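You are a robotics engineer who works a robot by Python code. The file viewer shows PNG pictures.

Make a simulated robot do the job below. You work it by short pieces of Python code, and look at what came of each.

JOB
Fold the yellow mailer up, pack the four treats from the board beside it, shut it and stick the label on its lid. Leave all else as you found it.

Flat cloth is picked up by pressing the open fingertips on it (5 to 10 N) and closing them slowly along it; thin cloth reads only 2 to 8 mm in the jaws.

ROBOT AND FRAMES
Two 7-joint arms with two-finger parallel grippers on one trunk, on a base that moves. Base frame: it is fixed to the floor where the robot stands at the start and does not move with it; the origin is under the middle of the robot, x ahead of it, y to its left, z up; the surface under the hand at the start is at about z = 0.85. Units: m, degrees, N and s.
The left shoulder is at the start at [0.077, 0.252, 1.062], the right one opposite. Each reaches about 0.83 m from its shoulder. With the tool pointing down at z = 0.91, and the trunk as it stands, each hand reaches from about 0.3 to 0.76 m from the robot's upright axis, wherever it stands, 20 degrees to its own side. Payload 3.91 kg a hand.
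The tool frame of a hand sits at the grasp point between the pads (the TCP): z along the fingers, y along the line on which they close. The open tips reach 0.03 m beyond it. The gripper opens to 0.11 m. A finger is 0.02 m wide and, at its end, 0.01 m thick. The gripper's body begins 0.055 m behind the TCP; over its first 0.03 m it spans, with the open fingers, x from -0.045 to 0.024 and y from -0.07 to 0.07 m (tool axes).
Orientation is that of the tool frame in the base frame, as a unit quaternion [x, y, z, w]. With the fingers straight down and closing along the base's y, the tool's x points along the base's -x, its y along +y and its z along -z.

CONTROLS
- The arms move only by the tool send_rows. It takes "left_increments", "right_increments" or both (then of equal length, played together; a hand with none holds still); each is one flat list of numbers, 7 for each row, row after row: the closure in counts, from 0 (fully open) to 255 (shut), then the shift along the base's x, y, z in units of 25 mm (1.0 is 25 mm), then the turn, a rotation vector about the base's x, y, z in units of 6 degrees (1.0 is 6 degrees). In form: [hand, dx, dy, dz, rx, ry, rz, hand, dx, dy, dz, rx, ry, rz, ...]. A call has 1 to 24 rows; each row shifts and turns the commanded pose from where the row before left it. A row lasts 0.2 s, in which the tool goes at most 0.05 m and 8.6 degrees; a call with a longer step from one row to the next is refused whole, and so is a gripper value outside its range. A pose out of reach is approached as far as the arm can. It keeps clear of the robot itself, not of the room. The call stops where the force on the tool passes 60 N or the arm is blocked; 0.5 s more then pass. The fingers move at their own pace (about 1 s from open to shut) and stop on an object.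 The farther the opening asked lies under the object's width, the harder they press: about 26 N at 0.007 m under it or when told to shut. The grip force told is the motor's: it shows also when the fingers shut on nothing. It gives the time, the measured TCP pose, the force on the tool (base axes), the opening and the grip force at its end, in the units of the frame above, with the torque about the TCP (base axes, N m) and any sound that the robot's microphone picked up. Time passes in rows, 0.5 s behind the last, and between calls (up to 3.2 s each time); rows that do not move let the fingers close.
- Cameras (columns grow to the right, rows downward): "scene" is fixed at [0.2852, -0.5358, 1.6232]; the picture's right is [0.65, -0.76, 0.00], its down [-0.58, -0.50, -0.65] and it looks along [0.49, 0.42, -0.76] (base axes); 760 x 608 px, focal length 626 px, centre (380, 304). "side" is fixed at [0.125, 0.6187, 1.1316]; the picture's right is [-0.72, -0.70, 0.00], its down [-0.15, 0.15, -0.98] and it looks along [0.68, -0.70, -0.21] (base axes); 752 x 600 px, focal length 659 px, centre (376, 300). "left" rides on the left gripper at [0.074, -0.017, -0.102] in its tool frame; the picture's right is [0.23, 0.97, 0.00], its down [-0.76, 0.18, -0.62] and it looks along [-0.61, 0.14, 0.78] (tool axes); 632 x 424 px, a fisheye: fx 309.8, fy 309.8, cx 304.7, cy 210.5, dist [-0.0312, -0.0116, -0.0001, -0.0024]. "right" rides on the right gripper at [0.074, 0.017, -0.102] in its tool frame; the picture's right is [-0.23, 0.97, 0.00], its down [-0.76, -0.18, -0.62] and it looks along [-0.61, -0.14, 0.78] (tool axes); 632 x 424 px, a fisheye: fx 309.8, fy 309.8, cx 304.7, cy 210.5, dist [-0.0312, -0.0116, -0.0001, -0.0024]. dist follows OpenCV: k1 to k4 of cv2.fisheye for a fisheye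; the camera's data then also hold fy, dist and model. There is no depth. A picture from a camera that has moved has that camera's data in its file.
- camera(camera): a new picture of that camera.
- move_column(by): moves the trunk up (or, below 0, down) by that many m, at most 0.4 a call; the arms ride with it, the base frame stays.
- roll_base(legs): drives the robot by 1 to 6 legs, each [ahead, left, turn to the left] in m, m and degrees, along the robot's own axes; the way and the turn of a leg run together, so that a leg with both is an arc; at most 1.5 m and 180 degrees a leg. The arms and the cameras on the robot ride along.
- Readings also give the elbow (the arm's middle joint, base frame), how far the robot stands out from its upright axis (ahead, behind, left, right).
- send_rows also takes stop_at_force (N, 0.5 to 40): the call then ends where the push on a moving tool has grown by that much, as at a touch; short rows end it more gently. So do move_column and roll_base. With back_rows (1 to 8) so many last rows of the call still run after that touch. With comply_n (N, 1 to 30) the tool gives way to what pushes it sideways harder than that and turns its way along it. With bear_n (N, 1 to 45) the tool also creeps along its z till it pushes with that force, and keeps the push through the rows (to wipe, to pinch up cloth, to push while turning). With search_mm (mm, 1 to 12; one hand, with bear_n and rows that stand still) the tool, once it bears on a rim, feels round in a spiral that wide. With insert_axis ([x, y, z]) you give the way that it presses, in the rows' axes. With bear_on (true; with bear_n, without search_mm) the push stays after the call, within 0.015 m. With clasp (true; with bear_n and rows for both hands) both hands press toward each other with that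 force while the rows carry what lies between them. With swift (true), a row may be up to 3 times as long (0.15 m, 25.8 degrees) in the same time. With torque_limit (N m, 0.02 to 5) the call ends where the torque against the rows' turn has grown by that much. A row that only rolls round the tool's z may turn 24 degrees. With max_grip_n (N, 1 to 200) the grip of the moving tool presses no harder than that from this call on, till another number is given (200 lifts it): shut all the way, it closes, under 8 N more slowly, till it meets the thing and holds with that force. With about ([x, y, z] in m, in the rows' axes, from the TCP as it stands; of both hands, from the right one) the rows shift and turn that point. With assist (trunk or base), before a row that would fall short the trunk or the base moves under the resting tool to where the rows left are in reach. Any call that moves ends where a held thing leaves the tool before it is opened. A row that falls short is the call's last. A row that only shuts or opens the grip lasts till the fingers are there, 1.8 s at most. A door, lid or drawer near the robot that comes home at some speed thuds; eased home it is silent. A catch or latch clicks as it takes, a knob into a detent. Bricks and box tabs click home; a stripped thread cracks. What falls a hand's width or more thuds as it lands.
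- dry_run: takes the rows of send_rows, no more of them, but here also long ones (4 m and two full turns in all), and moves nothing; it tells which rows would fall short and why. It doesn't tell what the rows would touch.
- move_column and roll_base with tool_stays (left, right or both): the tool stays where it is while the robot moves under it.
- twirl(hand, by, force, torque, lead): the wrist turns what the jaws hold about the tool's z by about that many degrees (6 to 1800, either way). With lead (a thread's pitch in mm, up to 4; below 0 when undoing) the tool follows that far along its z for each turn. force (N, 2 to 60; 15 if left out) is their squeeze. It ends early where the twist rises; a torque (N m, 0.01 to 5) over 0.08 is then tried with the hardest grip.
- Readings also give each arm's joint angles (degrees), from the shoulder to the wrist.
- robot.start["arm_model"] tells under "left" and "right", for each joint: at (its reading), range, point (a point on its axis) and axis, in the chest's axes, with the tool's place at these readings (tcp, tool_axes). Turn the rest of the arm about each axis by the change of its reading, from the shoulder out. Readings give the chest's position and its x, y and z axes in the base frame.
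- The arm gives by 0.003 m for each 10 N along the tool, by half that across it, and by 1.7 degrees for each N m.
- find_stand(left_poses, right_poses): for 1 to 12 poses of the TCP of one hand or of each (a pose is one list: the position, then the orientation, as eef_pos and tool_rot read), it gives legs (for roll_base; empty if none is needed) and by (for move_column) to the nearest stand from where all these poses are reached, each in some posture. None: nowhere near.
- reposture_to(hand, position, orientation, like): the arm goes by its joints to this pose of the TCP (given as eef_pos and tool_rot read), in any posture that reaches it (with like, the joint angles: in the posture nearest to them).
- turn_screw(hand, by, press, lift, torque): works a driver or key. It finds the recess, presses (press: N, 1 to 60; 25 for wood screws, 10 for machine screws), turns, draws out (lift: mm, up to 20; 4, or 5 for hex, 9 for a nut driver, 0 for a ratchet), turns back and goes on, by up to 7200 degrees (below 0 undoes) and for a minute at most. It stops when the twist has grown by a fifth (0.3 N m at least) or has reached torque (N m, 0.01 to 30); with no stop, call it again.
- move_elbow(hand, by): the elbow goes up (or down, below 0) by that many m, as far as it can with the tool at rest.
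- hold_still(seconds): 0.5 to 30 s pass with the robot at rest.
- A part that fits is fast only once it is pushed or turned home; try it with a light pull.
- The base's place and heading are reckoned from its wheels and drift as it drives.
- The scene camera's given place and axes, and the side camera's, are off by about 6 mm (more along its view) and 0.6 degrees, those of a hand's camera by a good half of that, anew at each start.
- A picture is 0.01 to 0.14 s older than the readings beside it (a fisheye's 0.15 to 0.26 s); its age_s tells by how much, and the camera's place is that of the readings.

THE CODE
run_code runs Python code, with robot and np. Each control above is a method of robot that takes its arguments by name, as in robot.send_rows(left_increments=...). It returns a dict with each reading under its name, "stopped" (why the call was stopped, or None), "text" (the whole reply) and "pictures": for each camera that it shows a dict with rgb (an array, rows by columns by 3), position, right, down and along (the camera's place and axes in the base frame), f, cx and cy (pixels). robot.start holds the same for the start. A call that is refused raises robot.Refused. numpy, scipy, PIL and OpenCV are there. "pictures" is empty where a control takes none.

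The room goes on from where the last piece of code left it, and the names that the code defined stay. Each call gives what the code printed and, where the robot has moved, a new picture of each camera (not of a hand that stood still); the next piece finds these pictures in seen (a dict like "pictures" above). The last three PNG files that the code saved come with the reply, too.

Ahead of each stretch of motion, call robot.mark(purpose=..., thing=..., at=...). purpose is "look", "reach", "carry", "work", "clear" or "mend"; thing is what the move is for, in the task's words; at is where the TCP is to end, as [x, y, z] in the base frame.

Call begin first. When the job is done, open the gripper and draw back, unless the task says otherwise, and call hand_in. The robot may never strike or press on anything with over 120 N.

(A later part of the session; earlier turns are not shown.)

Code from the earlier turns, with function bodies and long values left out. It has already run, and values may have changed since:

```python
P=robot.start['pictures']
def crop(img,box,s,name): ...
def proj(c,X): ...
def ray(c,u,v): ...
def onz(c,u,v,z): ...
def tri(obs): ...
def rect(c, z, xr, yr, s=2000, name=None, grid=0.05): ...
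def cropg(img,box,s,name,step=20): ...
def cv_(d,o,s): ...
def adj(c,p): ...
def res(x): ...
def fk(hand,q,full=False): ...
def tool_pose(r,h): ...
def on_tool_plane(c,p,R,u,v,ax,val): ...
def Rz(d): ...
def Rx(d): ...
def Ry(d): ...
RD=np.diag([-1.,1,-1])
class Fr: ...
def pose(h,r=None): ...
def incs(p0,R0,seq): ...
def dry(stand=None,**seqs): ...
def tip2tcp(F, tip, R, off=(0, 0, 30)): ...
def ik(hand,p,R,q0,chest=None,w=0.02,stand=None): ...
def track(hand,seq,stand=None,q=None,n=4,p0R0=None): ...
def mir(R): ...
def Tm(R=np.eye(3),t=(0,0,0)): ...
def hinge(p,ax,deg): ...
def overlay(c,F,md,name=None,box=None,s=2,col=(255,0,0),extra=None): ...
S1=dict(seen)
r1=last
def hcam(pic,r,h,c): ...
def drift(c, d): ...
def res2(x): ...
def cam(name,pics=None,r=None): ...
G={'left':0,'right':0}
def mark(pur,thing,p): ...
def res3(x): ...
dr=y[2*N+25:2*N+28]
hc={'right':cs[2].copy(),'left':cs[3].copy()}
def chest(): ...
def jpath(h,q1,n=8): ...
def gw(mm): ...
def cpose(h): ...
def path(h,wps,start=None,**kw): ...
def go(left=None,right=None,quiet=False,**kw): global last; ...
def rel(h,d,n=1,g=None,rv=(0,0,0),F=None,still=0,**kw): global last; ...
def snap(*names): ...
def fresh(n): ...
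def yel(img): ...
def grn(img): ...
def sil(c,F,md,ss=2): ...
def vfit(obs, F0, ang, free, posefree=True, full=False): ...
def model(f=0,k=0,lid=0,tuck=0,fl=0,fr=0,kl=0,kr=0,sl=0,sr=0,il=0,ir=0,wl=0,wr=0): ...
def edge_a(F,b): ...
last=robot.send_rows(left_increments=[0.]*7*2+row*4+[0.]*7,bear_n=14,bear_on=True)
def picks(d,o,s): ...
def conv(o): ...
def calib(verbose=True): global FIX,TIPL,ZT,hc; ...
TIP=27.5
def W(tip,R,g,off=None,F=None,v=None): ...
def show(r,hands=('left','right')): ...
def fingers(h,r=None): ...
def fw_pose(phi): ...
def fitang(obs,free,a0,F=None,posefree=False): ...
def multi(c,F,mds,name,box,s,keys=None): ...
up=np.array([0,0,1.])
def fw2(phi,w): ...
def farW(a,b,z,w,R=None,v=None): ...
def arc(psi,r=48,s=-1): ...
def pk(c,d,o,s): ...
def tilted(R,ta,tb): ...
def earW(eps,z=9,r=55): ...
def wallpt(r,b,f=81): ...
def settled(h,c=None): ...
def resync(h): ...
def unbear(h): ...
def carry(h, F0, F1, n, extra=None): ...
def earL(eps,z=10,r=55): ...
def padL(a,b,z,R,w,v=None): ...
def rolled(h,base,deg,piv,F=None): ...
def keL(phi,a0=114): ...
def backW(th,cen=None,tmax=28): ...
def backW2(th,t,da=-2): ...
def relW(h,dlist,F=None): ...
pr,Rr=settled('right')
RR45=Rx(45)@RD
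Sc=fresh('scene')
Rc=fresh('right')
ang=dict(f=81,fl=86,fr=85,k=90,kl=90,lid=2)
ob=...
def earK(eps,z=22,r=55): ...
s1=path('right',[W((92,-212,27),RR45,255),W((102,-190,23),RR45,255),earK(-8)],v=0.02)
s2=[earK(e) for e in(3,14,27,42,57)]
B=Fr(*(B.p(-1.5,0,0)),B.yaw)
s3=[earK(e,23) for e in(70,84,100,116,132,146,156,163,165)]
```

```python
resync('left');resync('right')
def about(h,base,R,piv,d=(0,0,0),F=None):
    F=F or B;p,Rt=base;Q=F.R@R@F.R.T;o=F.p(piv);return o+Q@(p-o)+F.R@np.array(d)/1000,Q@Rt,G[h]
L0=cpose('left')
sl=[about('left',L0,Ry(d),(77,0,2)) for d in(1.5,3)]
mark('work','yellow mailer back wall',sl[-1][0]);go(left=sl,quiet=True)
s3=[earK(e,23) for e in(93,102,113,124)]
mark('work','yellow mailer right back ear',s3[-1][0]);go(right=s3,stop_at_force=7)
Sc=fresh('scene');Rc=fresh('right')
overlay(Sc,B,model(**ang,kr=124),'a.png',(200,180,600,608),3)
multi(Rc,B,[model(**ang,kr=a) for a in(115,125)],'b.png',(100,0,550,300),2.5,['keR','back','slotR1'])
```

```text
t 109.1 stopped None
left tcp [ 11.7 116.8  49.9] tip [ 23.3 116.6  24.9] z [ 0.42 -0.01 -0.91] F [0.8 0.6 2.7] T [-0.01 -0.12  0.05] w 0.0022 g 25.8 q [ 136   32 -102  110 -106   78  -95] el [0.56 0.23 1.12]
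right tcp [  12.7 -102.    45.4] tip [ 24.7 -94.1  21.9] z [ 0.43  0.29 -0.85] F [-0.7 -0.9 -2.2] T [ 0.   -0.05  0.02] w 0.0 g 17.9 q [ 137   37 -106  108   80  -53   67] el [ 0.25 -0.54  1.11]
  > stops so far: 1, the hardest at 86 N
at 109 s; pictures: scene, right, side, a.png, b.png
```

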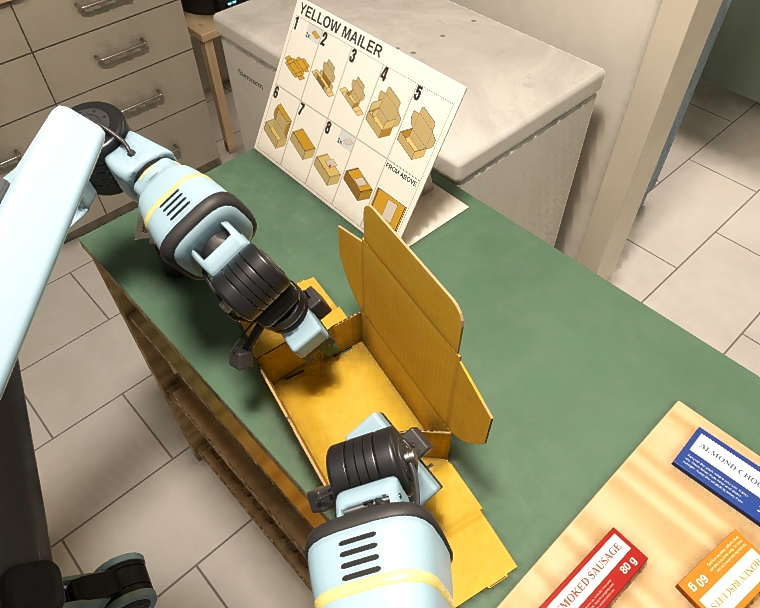

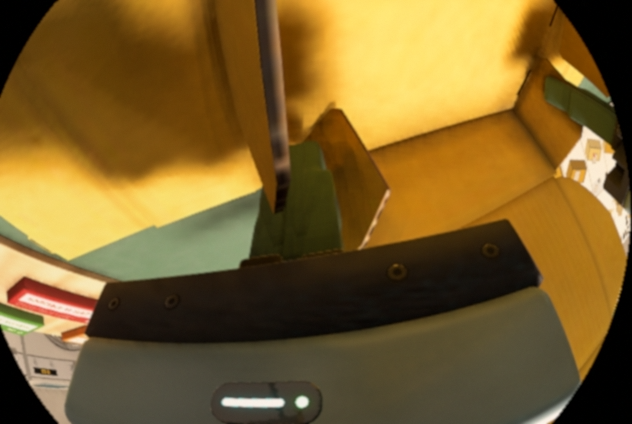

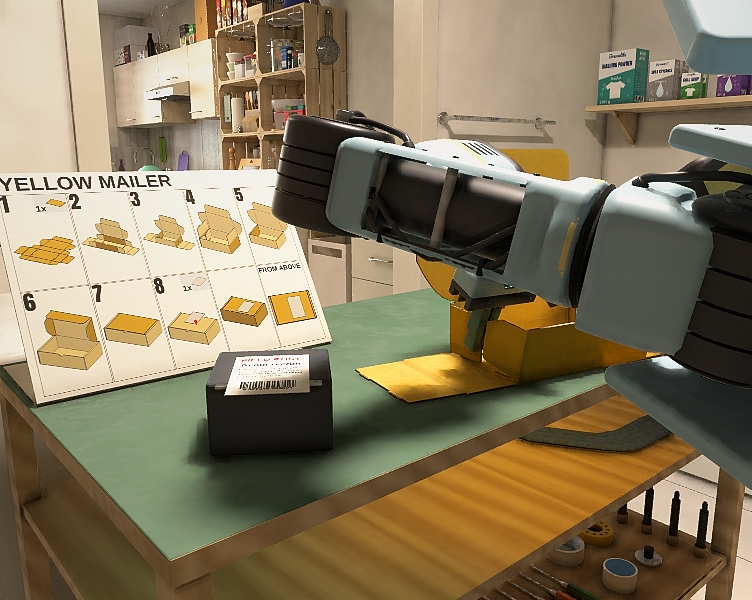

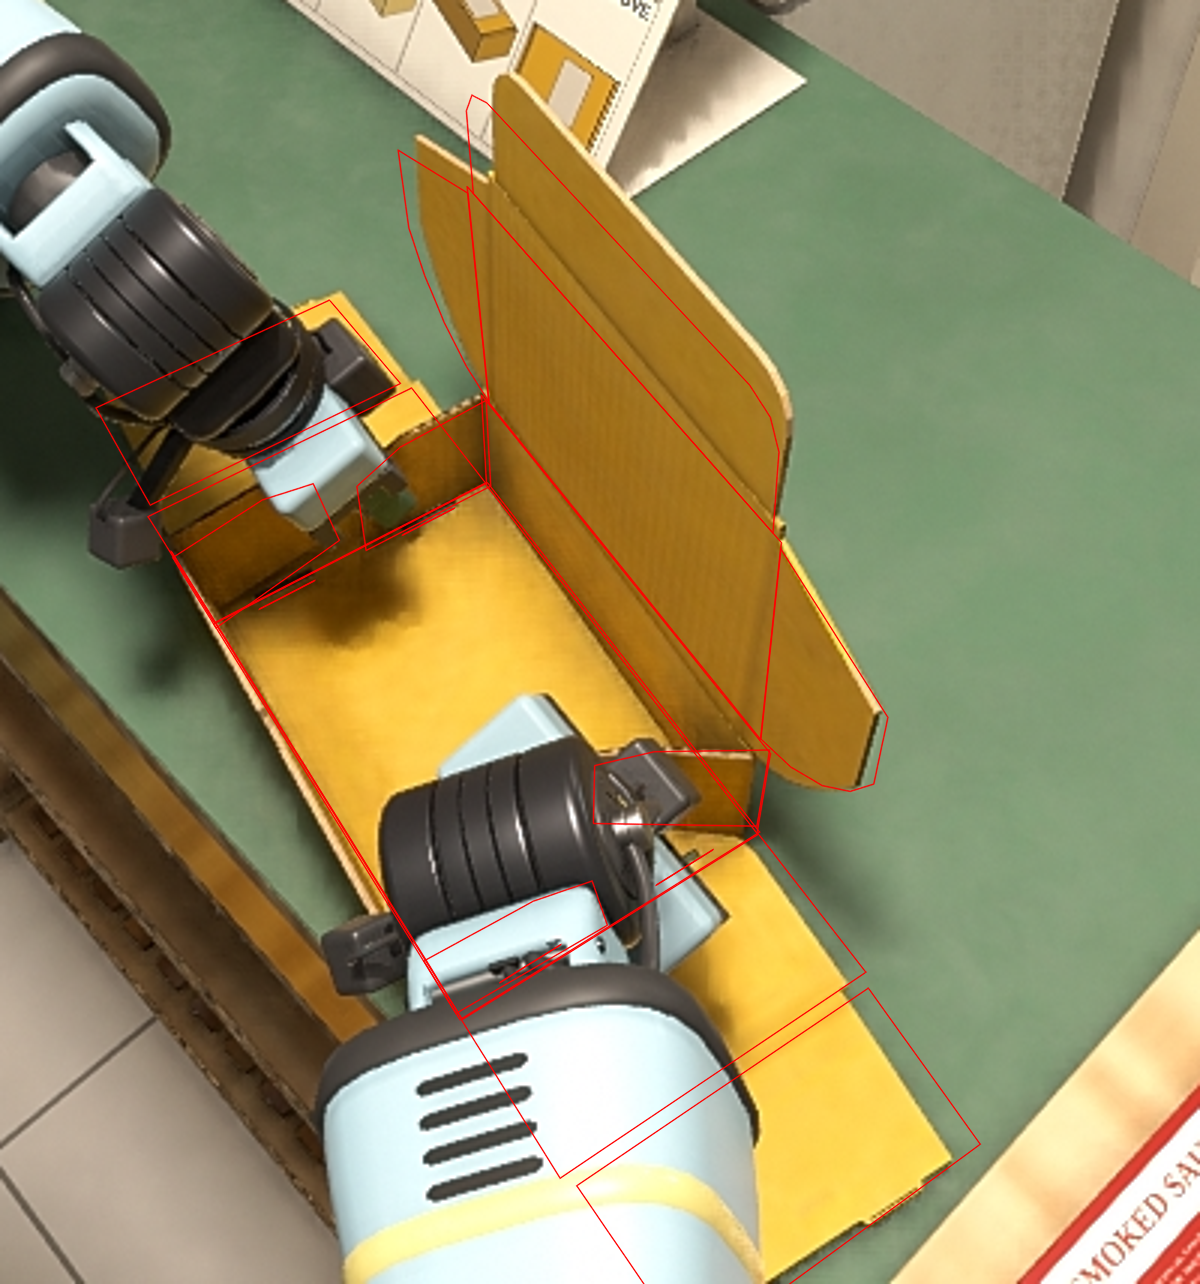

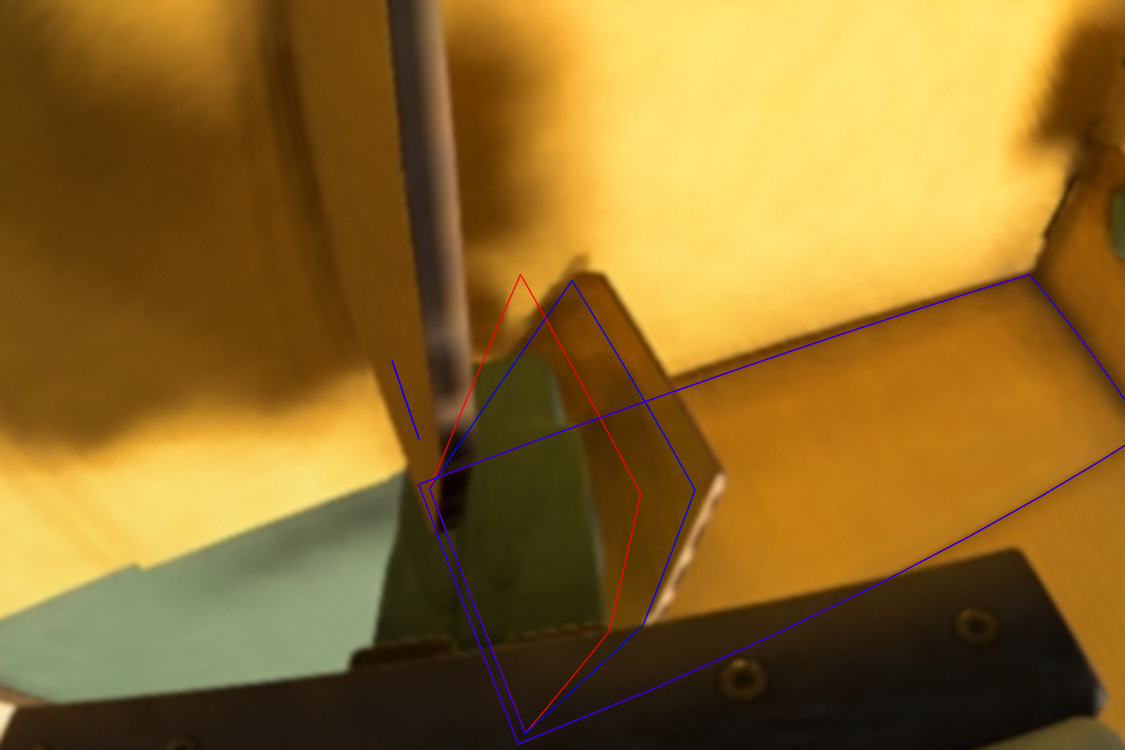

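```python
ob=pk(Sc,[('innerR',2,952,1160),('innerL',2,341,291),('slotL0',0,255,597),('slotL0',1,311,571),('slotR1',1,697,853)],(200,180),3)+pk(Rc,[('sideR',2,144,572)],(100,0),2.5)
B,_=vfit(ob,B,ang,[])
sl=[about('left',L0,Ry(1),(77,0,2)),about('left',L0,Ry(-.5),(77,0,2),(0,0,-2)),about('left',L0,Ry(-.5),(77,0,2),(0,0,-4.5))]
mark('work','yellow mailer back wall',sl[-1][0]);go(left=sl,quiet=True);show(last,('left',))
s3=[earK(e,23) for e in(134,146,156,163,166)]
mark('work','yellow mailer right back ear',s3[-1][0]);go(right=s3+[s3[-1]]*2,stop_at_force=8)
Sc=fresh('scene');Rc=fresh('right')
multi(Rc,B,[model(**ang,kr=a) for a in(160,170)],'b.png',(100,0,550,300),2.5,['keR','back','slotR1'])
```

```text
pose [ 0.5826 -0.2057  0.8529] -17.85 {'f': 81.0, 'fl': 86.0, 'fr': 85.0, 'k': 90.0, 'kl': 90.0, 'lid': 2.0} res [-0.4  0.4  0.1  0.7  0.4  0.6  0.6  0.3 -0.1  0.7  1.8 -0.3]
t 110.0 stopped None
left tcp [  9.2 114.4  46.4] tip [ 21.9 114.6  22. ] z [ 0.46  0.01 -0.89] F [ 3.6  0.5 11.8] T [0.07 0.43 0.08] w 0.0022 g 26.1 q [ 136   33 -103  112 -110   78  -93] el [0.56 0.23 1.11]
  > stops so far: 1, the hardest at 86 N
t 113.3 stopped None
left tcp [  9.1 114.4  46.4] tip [ 21.8 114.6  22. ] z [ 0.46  0.01 -0.89] F [ 3.9  0.2 11.2] T [0.01 0.41 0.04] w 0.0021 g 25.8 q [ 136   33 -103  112 -110   78  -93] el [0.56 0.23 1.11]
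right tcp [ 35.5 -67.4  49.6] tip [ 48.3 -64.4  25.4] z [ 0.47  0.11 -0.88] F [-0.6 -0.5 -0.6] T [-0.02  0.04 -0.03] w 0.0 g 17.7 q [ 138   24 -107  101   76  -64   78] el [ 0.3  -0.5   1.13]
  > stops so far: 1, the hardest at 86 N
at 113 s; pictures: scene, right, left, side, b.png
```

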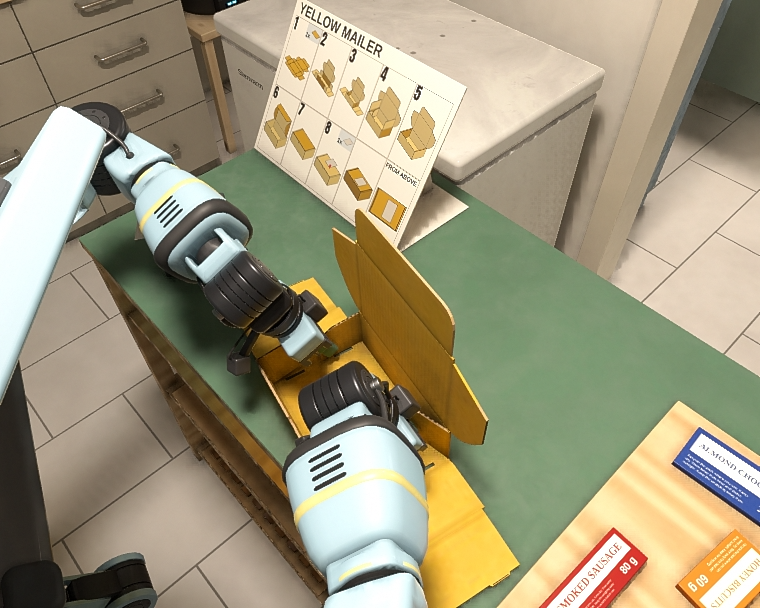

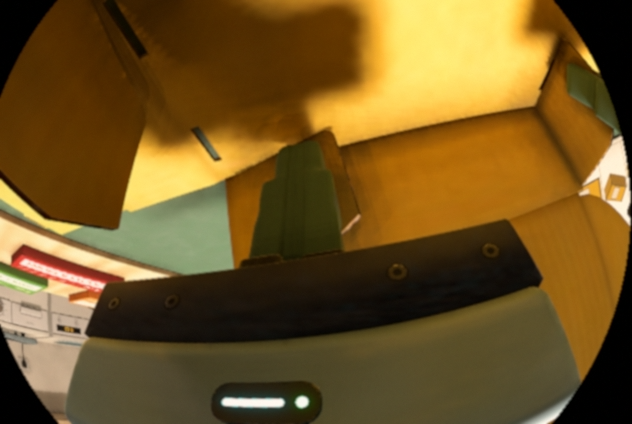

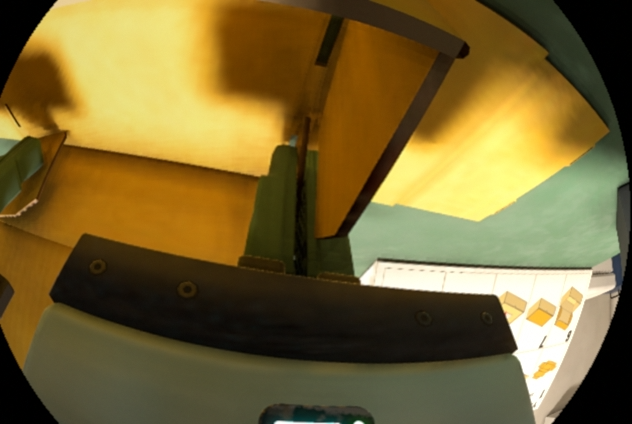

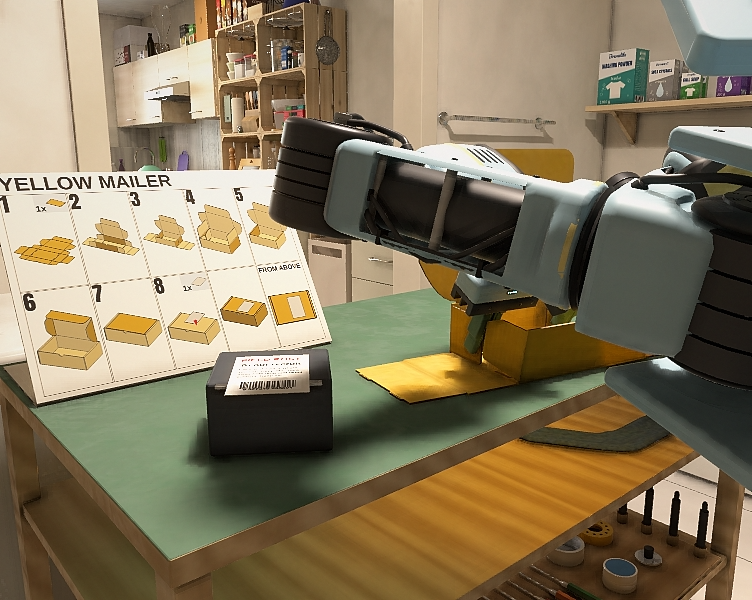

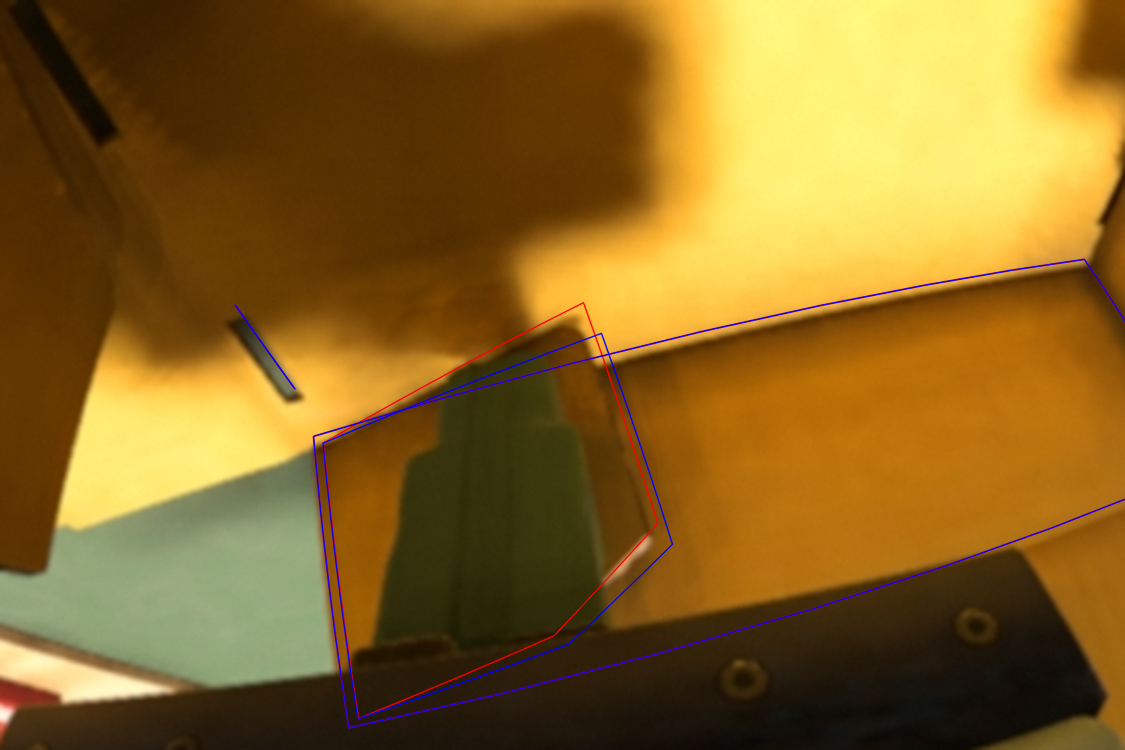

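```python
RC0=drift(hcam(P['right'],robot.start,'right',hc['right']),dr);LC1=hcam(S1['left'],r1,'left',hc['left'])
Sd0=cam('side',P);Sc0=cam('scene',P)
X,e=tri([(RC0,60+941/5-.5,130+145/5-.5),(LC1,90/3-.5,343/3-.5)]);print('board near left',X.round(4),B.inv(X).round(1),e)
X2,e=tri([(Sc0,678,401.5),(cam('side',S1),489,290.5)]);print('board far left',X2.round(4),B.inv(X2).round(1),e)
X3,e=tri([(RC0,60+866/5-.5,130+512/5-.5),(LC1,93/3-.5,497/3-.5)]);print('red near left top',X3.round(4),B.inv(X3).round(1),e)
for z in(.862,.866): print([B.inv(onz(Sc0,u,v,z)).round(1) for u,v in((678,401.5),(560,538),(498,606))])
print([round(edge_a(B,b),1) for b in(-290,-273,-116,0,116)])
```

```text
board near left [ 0.4711 -0.4896  0.8589] [ -19.1 -304.4    6. ] [array([-0.2,  1.4]), array([ 0.2, -0.9])]
board far left [ 0.909  -0.5316  0.8574] [ 410.5 -210.2    4.4] [array([ 0.1, -0.5]), array([0.3, 0.2])]
red near left top [ 0.5407 -0.5292  0.8679] [  59.3 -320.7   15. ] [array([-0.1,  0.4]), array([ 0.1, -0.3])]
[array([ 406.2, -211.9,    9.1]), array([ 135.5, -275.1,    9.1]), array([  23.3, -298.7,    9.1])]
[array([ 403.2, -212.9,   13.1]), array([ 133.9, -275.8,   13.1]), array([  22.3, -299.2,   13.1])]
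[np.float64(-50.1), np.float64(-54.1), np.float64(-91.3), np.float64(-118.7), np.float64(-146.1)]
at 113 s; pictures: none, as the robot has not moved
```

```python
s3=[earK(170,22),earK(172,22),earK(172,22)]
mark('work','yellow mailer right back ear',s3[-1][0]);go(right=s3,quiet=True);show(last,('right',))
sr=[earK(160,23),earK(142,24),earK(120,25),earK(96,27),earK(76,30)]
sr+=path('right',[W((10,-200,52),Ry(-8)@Rx(40)@RD,255),W((-12,-280,40),RR45,255),W((-15,-296,17),RR45,255,v=0.02)],start=sr[-1][:2],v=0.04)
L1=about('left',L0,Ry(5),(77,0,2))
sl=[about('left',L0,Ry(2),(77,0,2)),L1];sl+=[L1]*(len(sr)-3)+[about('left',L1[:2],Rx(-d),(0,117,0)) for d in(1.5,3.5,5)]
print(len(sr),dry(left=sl,right=sr+[sr[-1]]*2))
mark('reach','yellow mailer right side wall',sr[-1][0]);go(left=sl,right=sr)
ang=dict(f=81,fl=86,fr=85,k=85,kl=90,kr=86,lid=2)
overlay(fresh('scene'),B,model(**ang),'a.png',(200,180,600,608),2.5)
overlay(fresh('right'),B,model(**ang),'b.png',None,2,extra=fingers('right'))
```

```text
t 114.0 stopped None
right tcp [ 41.2 -62.8  48.8] tip [ 54.1 -60.1  24.6] z [ 0.47  0.1  -0.88] F [-0.6  0.2 -1.1] T [ 0.02 -0.    0.02] w 0.0 g 17.8 q [ 138   23 -107   99   76  -64   78] el [ 0.31 -0.49  1.13]
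  > stops so far: 1, the hardest at 86 N
12 every row is in reach
Traceback (most recent call last):
  File "code50", line 9, in <module>
    mark('reach','yellow mailer right side wall',sr[-1][0]);go(left=sl,right=sr)
                                                            ~~^^^^^^^^^^^^^^^^^^
  File "code17", line 13, in go
    last=robot.send_rows(**{h+'_increments':[float(v) for v in I[h][i:i+24].ravel()] for h in I},**kw)
Refused: row 4 steps farther than a row can; nothing moved
at 114 s; pictures: scene, right, side
```

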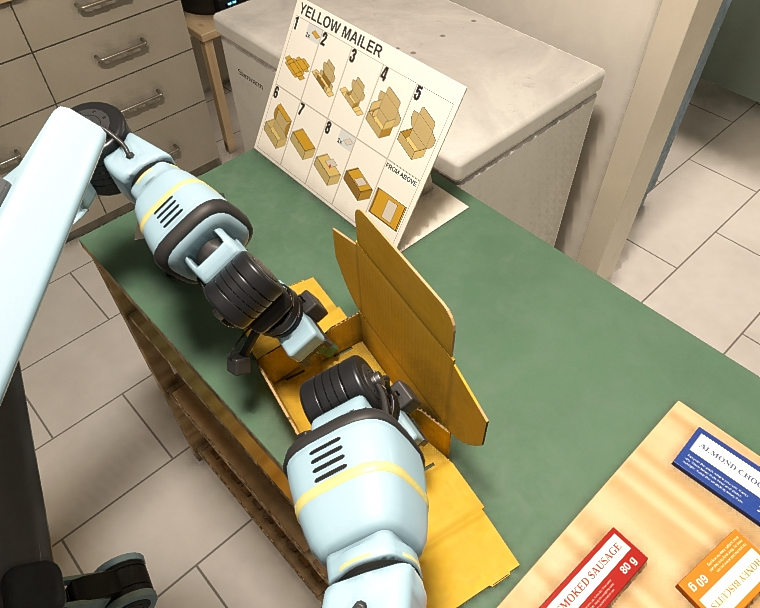

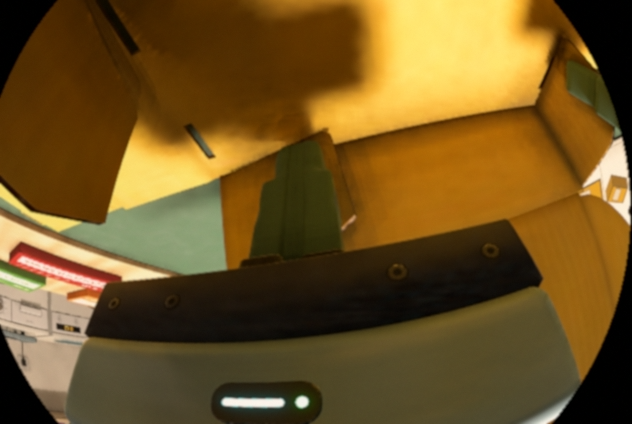

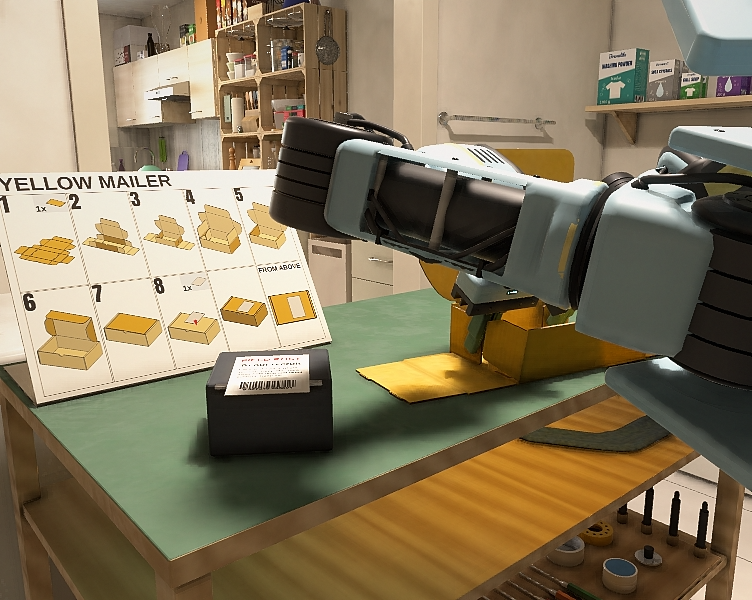

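```python
sr=[earK(160,23),earK(143,24),earK(126,25),earK(108,26),earK(91,28),earK(74,30)]
sr+=path('right',[W((10,-200,52),Ry(-8)@Rx(40)@RD,255),W((-12,-280,40),RR45,255),W((-15,-296,17),RR45,255,v=0.02)],start=sr[-1][:2],v=0.04)
sl=[about('left',L0,Ry(2),(77,0,2)),L1];sl+=[L1]*(len(sr)-3)+[about('left',L1[:2],Rx(-d),(0,117,0)) for d in(1.5,3.5,5)]
mark('reach','yellow mailer right side wall',sr[-1][0]);go(left=sl,right=sr)
ang=dict(f=81,fl=86,fr=85,k=85,kl=90,kr=86,lid=2)
overlay(fresh('scene'),B,model(**ang),'a.png',(200,180,600,608),2.5)
overlay(fresh('right'),B,model(**ang),'b.png',None,2,extra=fingers('right'))
```

```text
t 117.4 stopped None
left tcp [ 13.8 118.5  51.1] tip [ 24.4 116.6  25.8] z [ 0.38 -0.07 -0.92] F [0.7 1.5 1.9] T [0.17 0.05 0.01] w 0.0022 g 25.9 q [ 134   35 -101  109 -104   74  -98] el [0.56 0.24 1.12]
right tcp [ -16.  -313.7   37.8] tip [ -16.1 -293.9   18.7] z [-0.    0.72 -0.69] F [ 0.4  0.9 -0.3] T [0.03 0.03 0.01] w 0.0 g 17.4 q [118  62 -91  85 134 -73  11] el [ 0.12 -0.61  1.05]
  > stops so far: 1, the hardest at 86 N
at 117 s; pictures: scene, right, left, side, a.png, b.png
```

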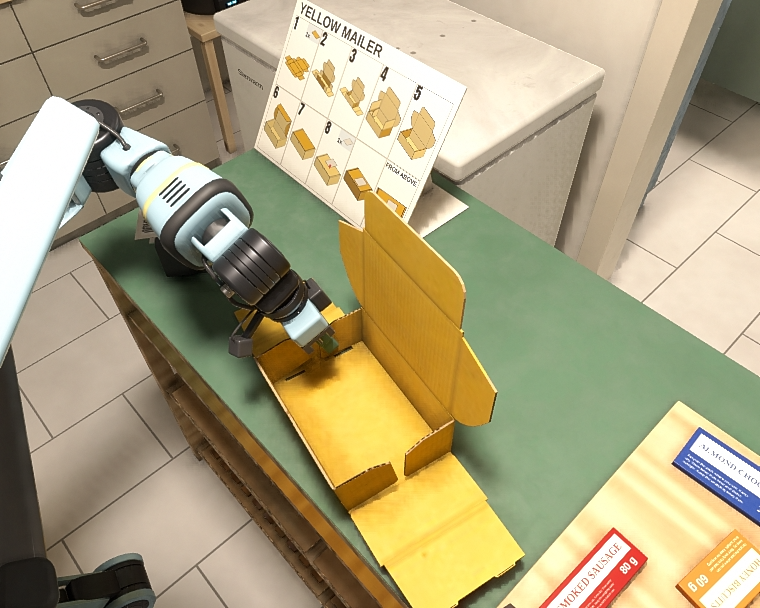

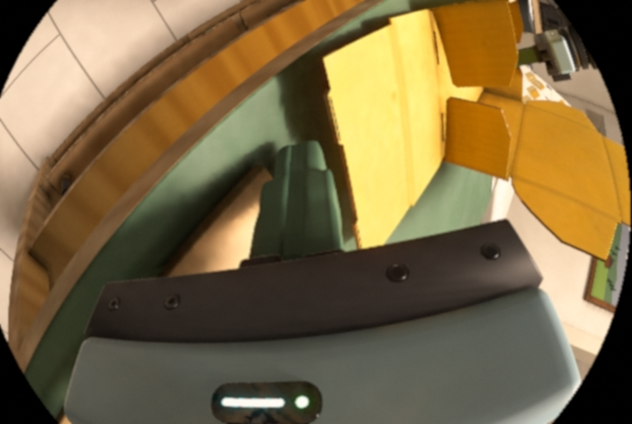

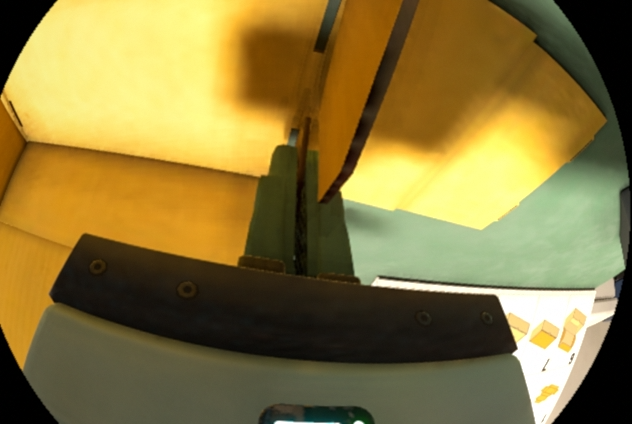

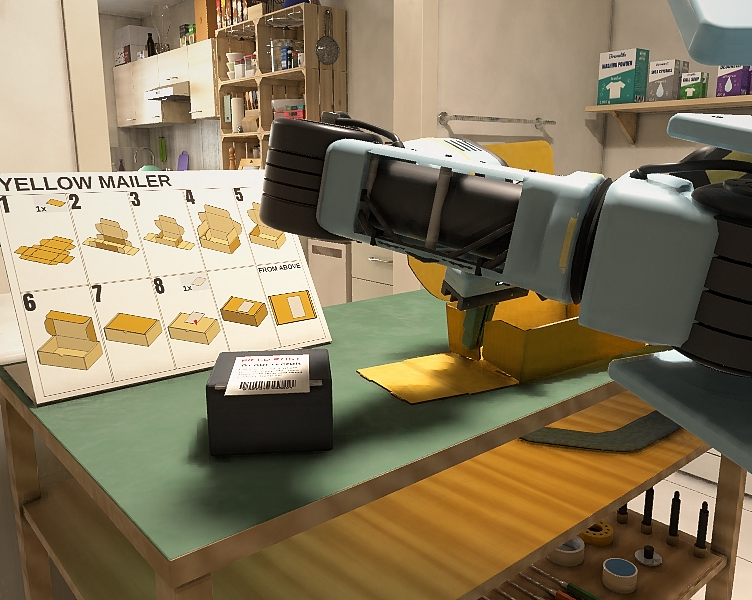

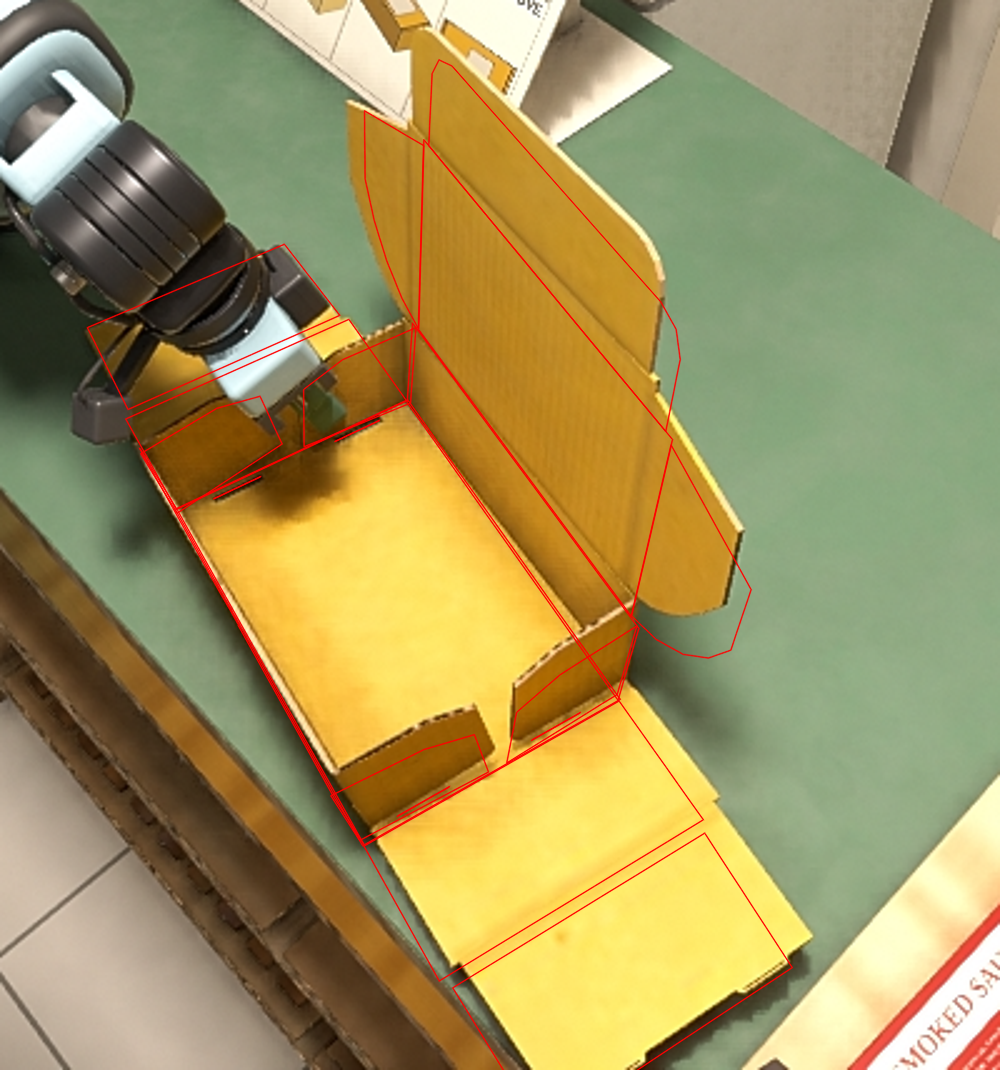

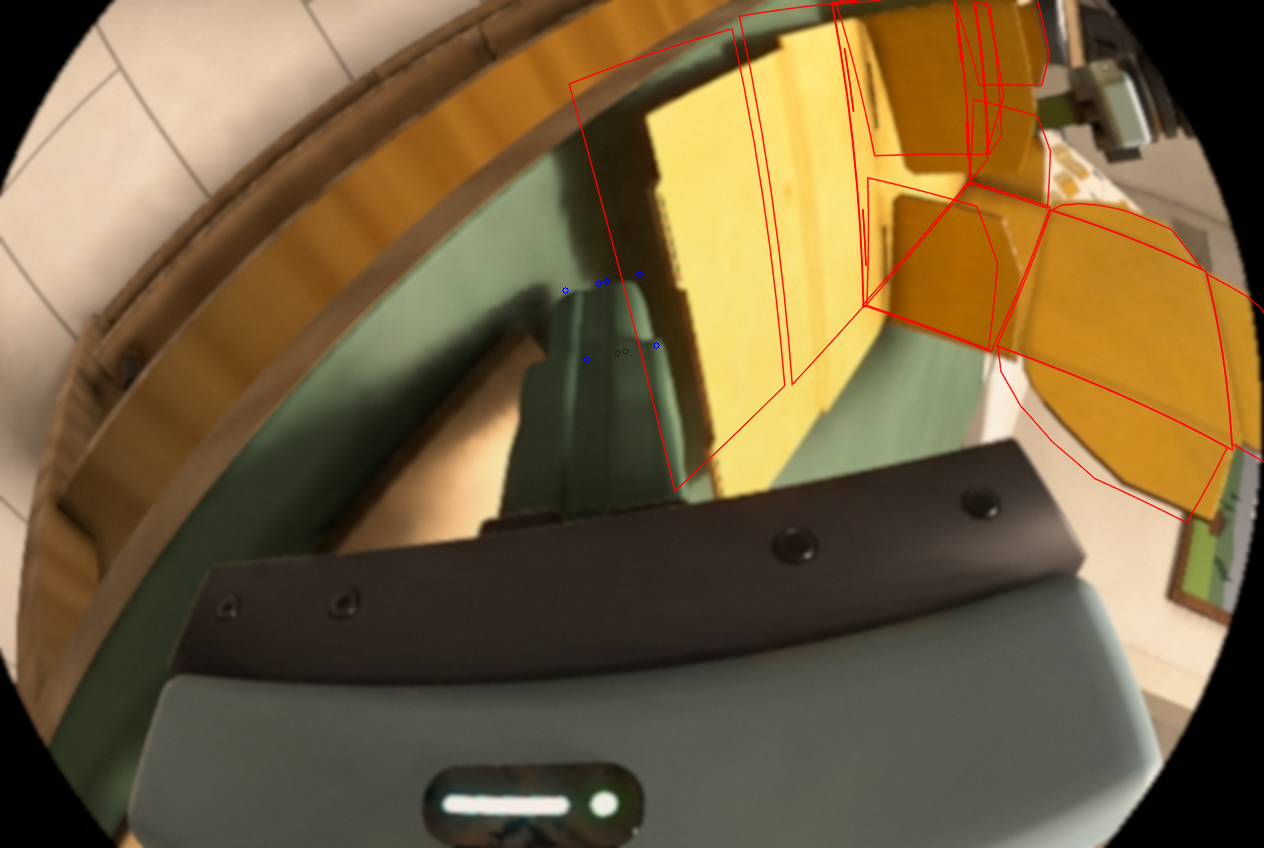

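```python
Sc=fresh('scene');Rc=fresh('right')
def T2(n,c1,o1,s1,q1,c2,o2,s2,q2):
    X,e=tri([(c1,o1[0]+q1[0]/s1-.5,o1[1]+q1[1]/s1-.5),(c2,o2[0]+q2[0]/s2-.5,o2[1]+q2[1]/s2-.5)]);print(n,np.round(B.inv(X),1),e);return B.inv(X)
for n,q1,q2 in [('sideR1',(452,967),(781,36)),('sideR2',(720,799),(826,412)),('tab back start',(742,993),(684,290)),('tab front end',(646,1056),(677,280)),('back ear tip top',(515,686),(1004,216)),('back ear tip bottom',(513,738),(897,195)),('front ear tip top',(474,707),(1021,172)),('front ear tip bot',(493,750),(908,170))]:
    T2(n,Sc,(200,180),2.5,q1,Rc,(0,0),2,q2)
print(B.inv(onz(Rc,323-.5,58-.5,ZT+.03)),B.inv(onz(Sc,200+812/2.5-.5,180+937/2.5-.5,ZT+.03)))
```

```text
sideR1 [ -70.9 -194.7   17.5] [array([ 0.6, -0.4]), array([-0.4, -1.2])]
sideR2 [  85.6 -193.5   19.3] [array([0.3, 0. ]), array([ 0.1, -0.5])]
tab back start [  20.  -262.5    8.6] [array([-19.4,   2.4]), array([ 0.8, 36.6])]
tab front end [ -17.1 -274.1   23.1] [array([-0.4,  0. ]), array([-0. ,  0.8])]
back ear tip top [  14.2 -111.2   74.4] [array([ 0.4, -0.1]), array([-0. , -0.6])]
back ear tip bottom [  13.  -113.6   21.5] [array([ 0.6, -0.2]), array([-0. , -0.8])]
front ear tip top [  -9.9 -114.    82.5] [array([ 1.1, -0.3]), array([-0.1, -1.6])]
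front ear tip bot [  -1.2 -116.7   28.9] [array([ 0.4, -0.1]), array([-0.1, -0.6])]
[ -62.38328459 -279.12471964   30.        ] [  78.41080232 -272.01225313   30.        ]
at 117 s; pictures: none, as the robot has not moved
```

```python
resync('right')
def sideR(s):  # s=+1 left, -1 right
    return s
def stick(s,a,c,z,roll,pitch=0):
    # upper (inner) tip corner of the shut fingers at (c,z)
    R=Ry(-pitch)@Rx(-s*roll)@RD
    return W((a,s*c,z),R,255,(0,-s*8.5,TIP))
a0=8
def edgept(ch,sd=18,L=157): return 117+L*np.cos(np.radians(ch))-sd*.707,1.5+L*np.sin(np.radians(ch))-sd*.707
sr=[stick(-1,-10,283,19,45),stick(-1,-4,272,17.5,45),stick(-1,0,261,17.5,45),stick(-1,3,*edgept(13),45)]
sr+=[stick(-1,a0,*edgept(ch,18,L),45,p) for ch,L,p in((19,157,0),(26,156,1),(33,155,2),(40,154,3))]
sr+=[stick(-1,a0,c,z,45,p) for c,z,p in((207,94,4),(190,97,5),(173,98,6),(156,98,6),(140,98,6),(126,99,6),(115,100,6))]
Lr=cpose('left');sl=[(*Lr,255)]*2+[about('left',L1[:2],Rx(-d),(0,117,0)) for d in(3.5,1.5,0)]
print(dry(left=sl+[sl[-1]]*(len(sr)-len(sl)),right=sr))
mark('work','yellow mailer right side wall',sr[8][0]);go(left=sl,right=sr[:9])
overlay(fresh('scene'),B,model(**ang,sr=38,ir=20),'a.png',(200,180,600,608),2.5)
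overlay(fresh('right'),B,model(**ang,sr=38,ir=20),'b.png',None,2,extra=fingers('right'))
```

```text
every row is in reach
t 119.7 stopped None
left tcp [ 13.8 112.7  50.6] tip [ 24.5 113.   25.2] z [ 0.39  0.01 -0.92] F [0.  1.9 2.8] T [ 0.09 -0.    0.08] w 0.0021 g 26.1 q [ 135   32 -102  108 -104   78  -97] el [0.56 0.22 1.11]
right tcp [   8.2 -232.7  108.4] tip [   9.6 -213.3   89. ] z [ 0.05  0.71 -0.71] F [ 0.5 -0.5  0.2] T [-0.05  0.02  0.01] w 0.0 g 18.2 q [128  55 -92  89 132 -68  23] el [ 0.16 -0.6   1.08]
  > stops so far: 1, the hardest at 86 N
at 120 s; pictures: scene, right, left, side, a.png, b.png
```

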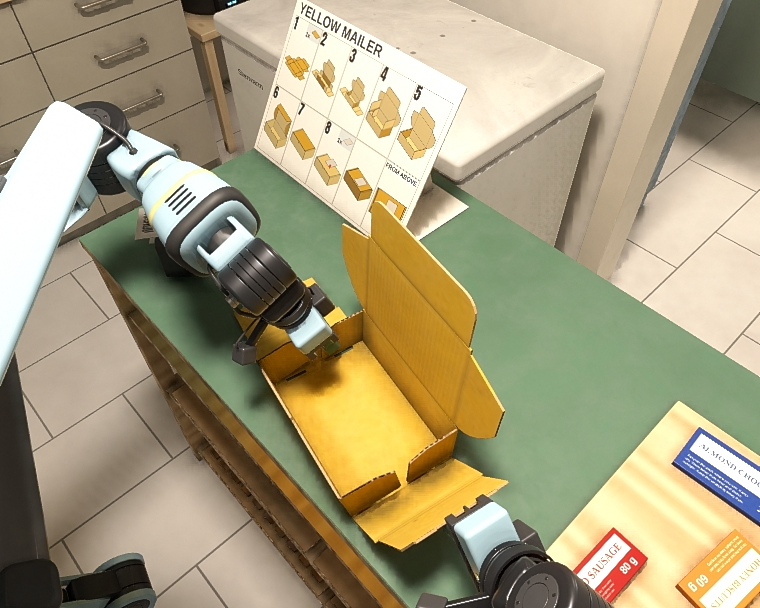

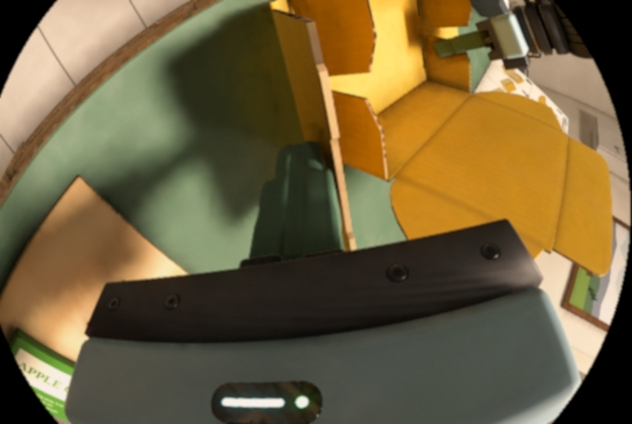

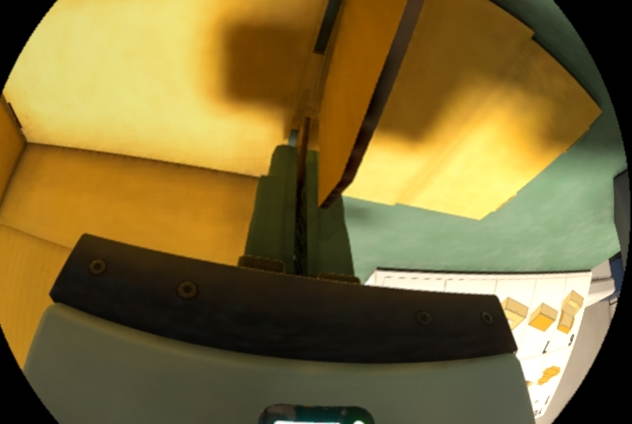

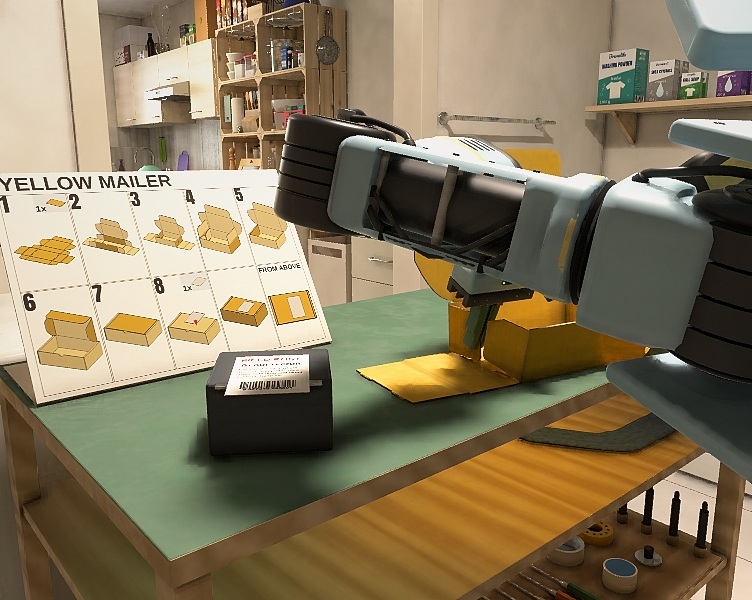

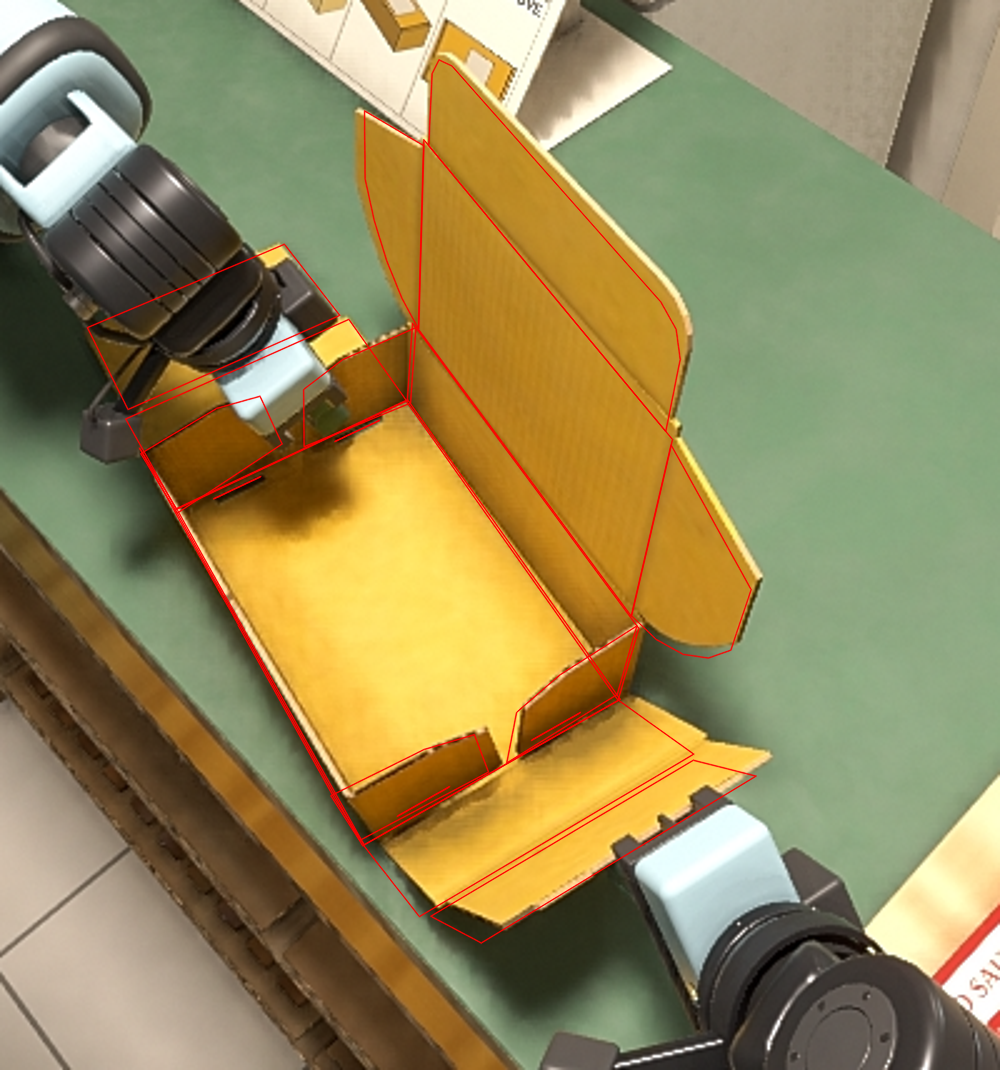

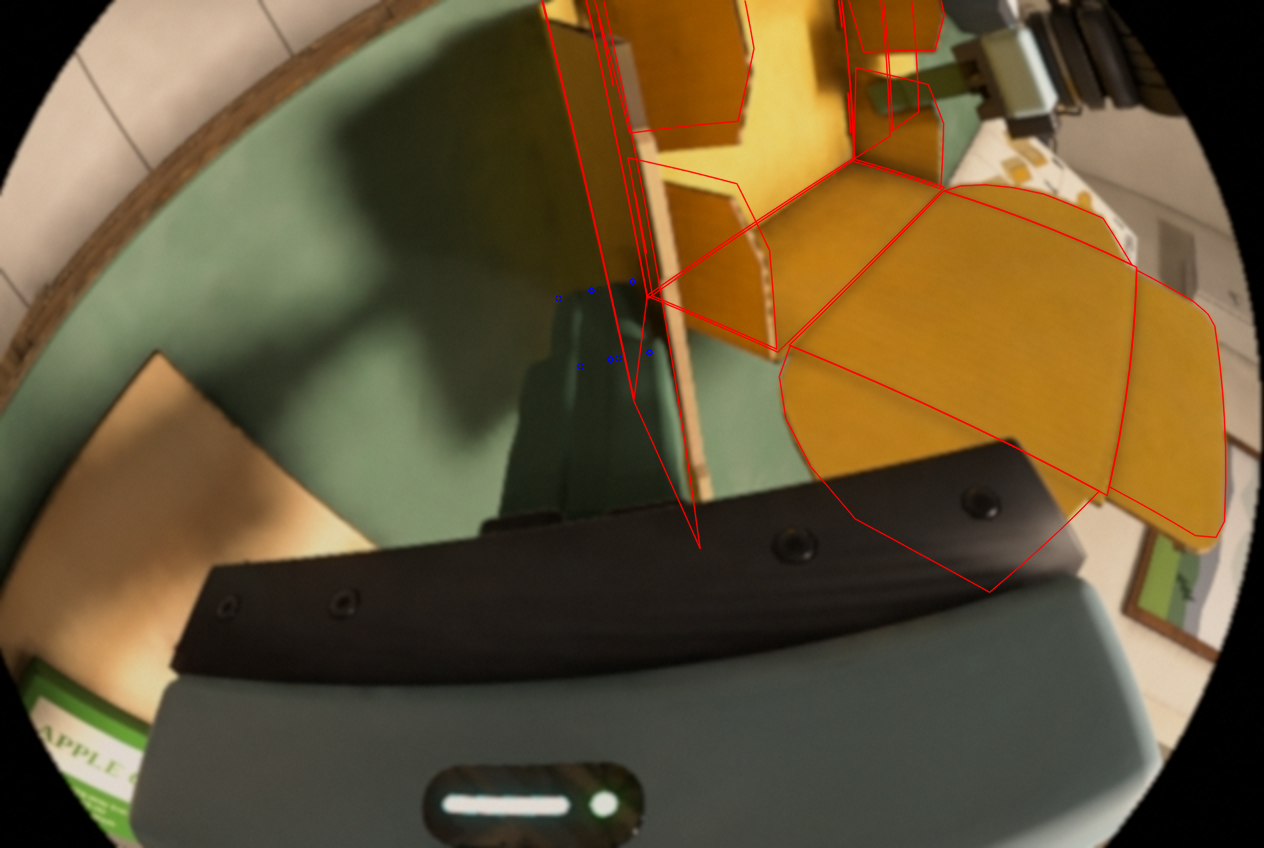

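```python
sr2=[stick(-1,a0+4,c,z,45,p) for c,z,p in((190,97,5),(173,98,6),(156,98,6),(140,98,6),(127,99,6),(117,100,6))]
mark('work','yellow mailer right side wall',sr2[-1][0]);go(right=sr2+[sr2[-1]])
Sc=fresh('scene');Rc=fresh('right');Lc=fresh('left')
overlay(Sc,B,model(**ang,sr=87,ir=18),'a.png',(230,280,560,560),4)
overlay(Rc,B,model(**ang,sr=87,ir=18),'b.png',None,2,extra=fingers('right'))
```

```text
t 121.3 stopped None
left tcp [ 13.8 112.6  50.4] tip [ 24.4 112.8  25. ] z [ 0.39  0.01 -0.92] F [0.4 2.7 3.1] T [ 0.05 -0.1   0.13] w 0.0021 g 25.6 q [ 135   32 -102  108 -105   78  -97] el [0.56 0.23 1.12]
right tcp [  10.2 -142.   115.6] tip [  12.2 -122.6   96.2] z [ 0.07  0.7  -0.71] F [-0.7 -2.1 -0.2] T [-0.03 -0.01  0.03] w 0.0 g 17.8 q [128  46 -92  94 126 -59  34] el [ 0.21 -0.58  1.09]
  > stops so far: 1, the hardest at 86 N
at 121 s; pictures: scene, right, side, a.png, b.png
```

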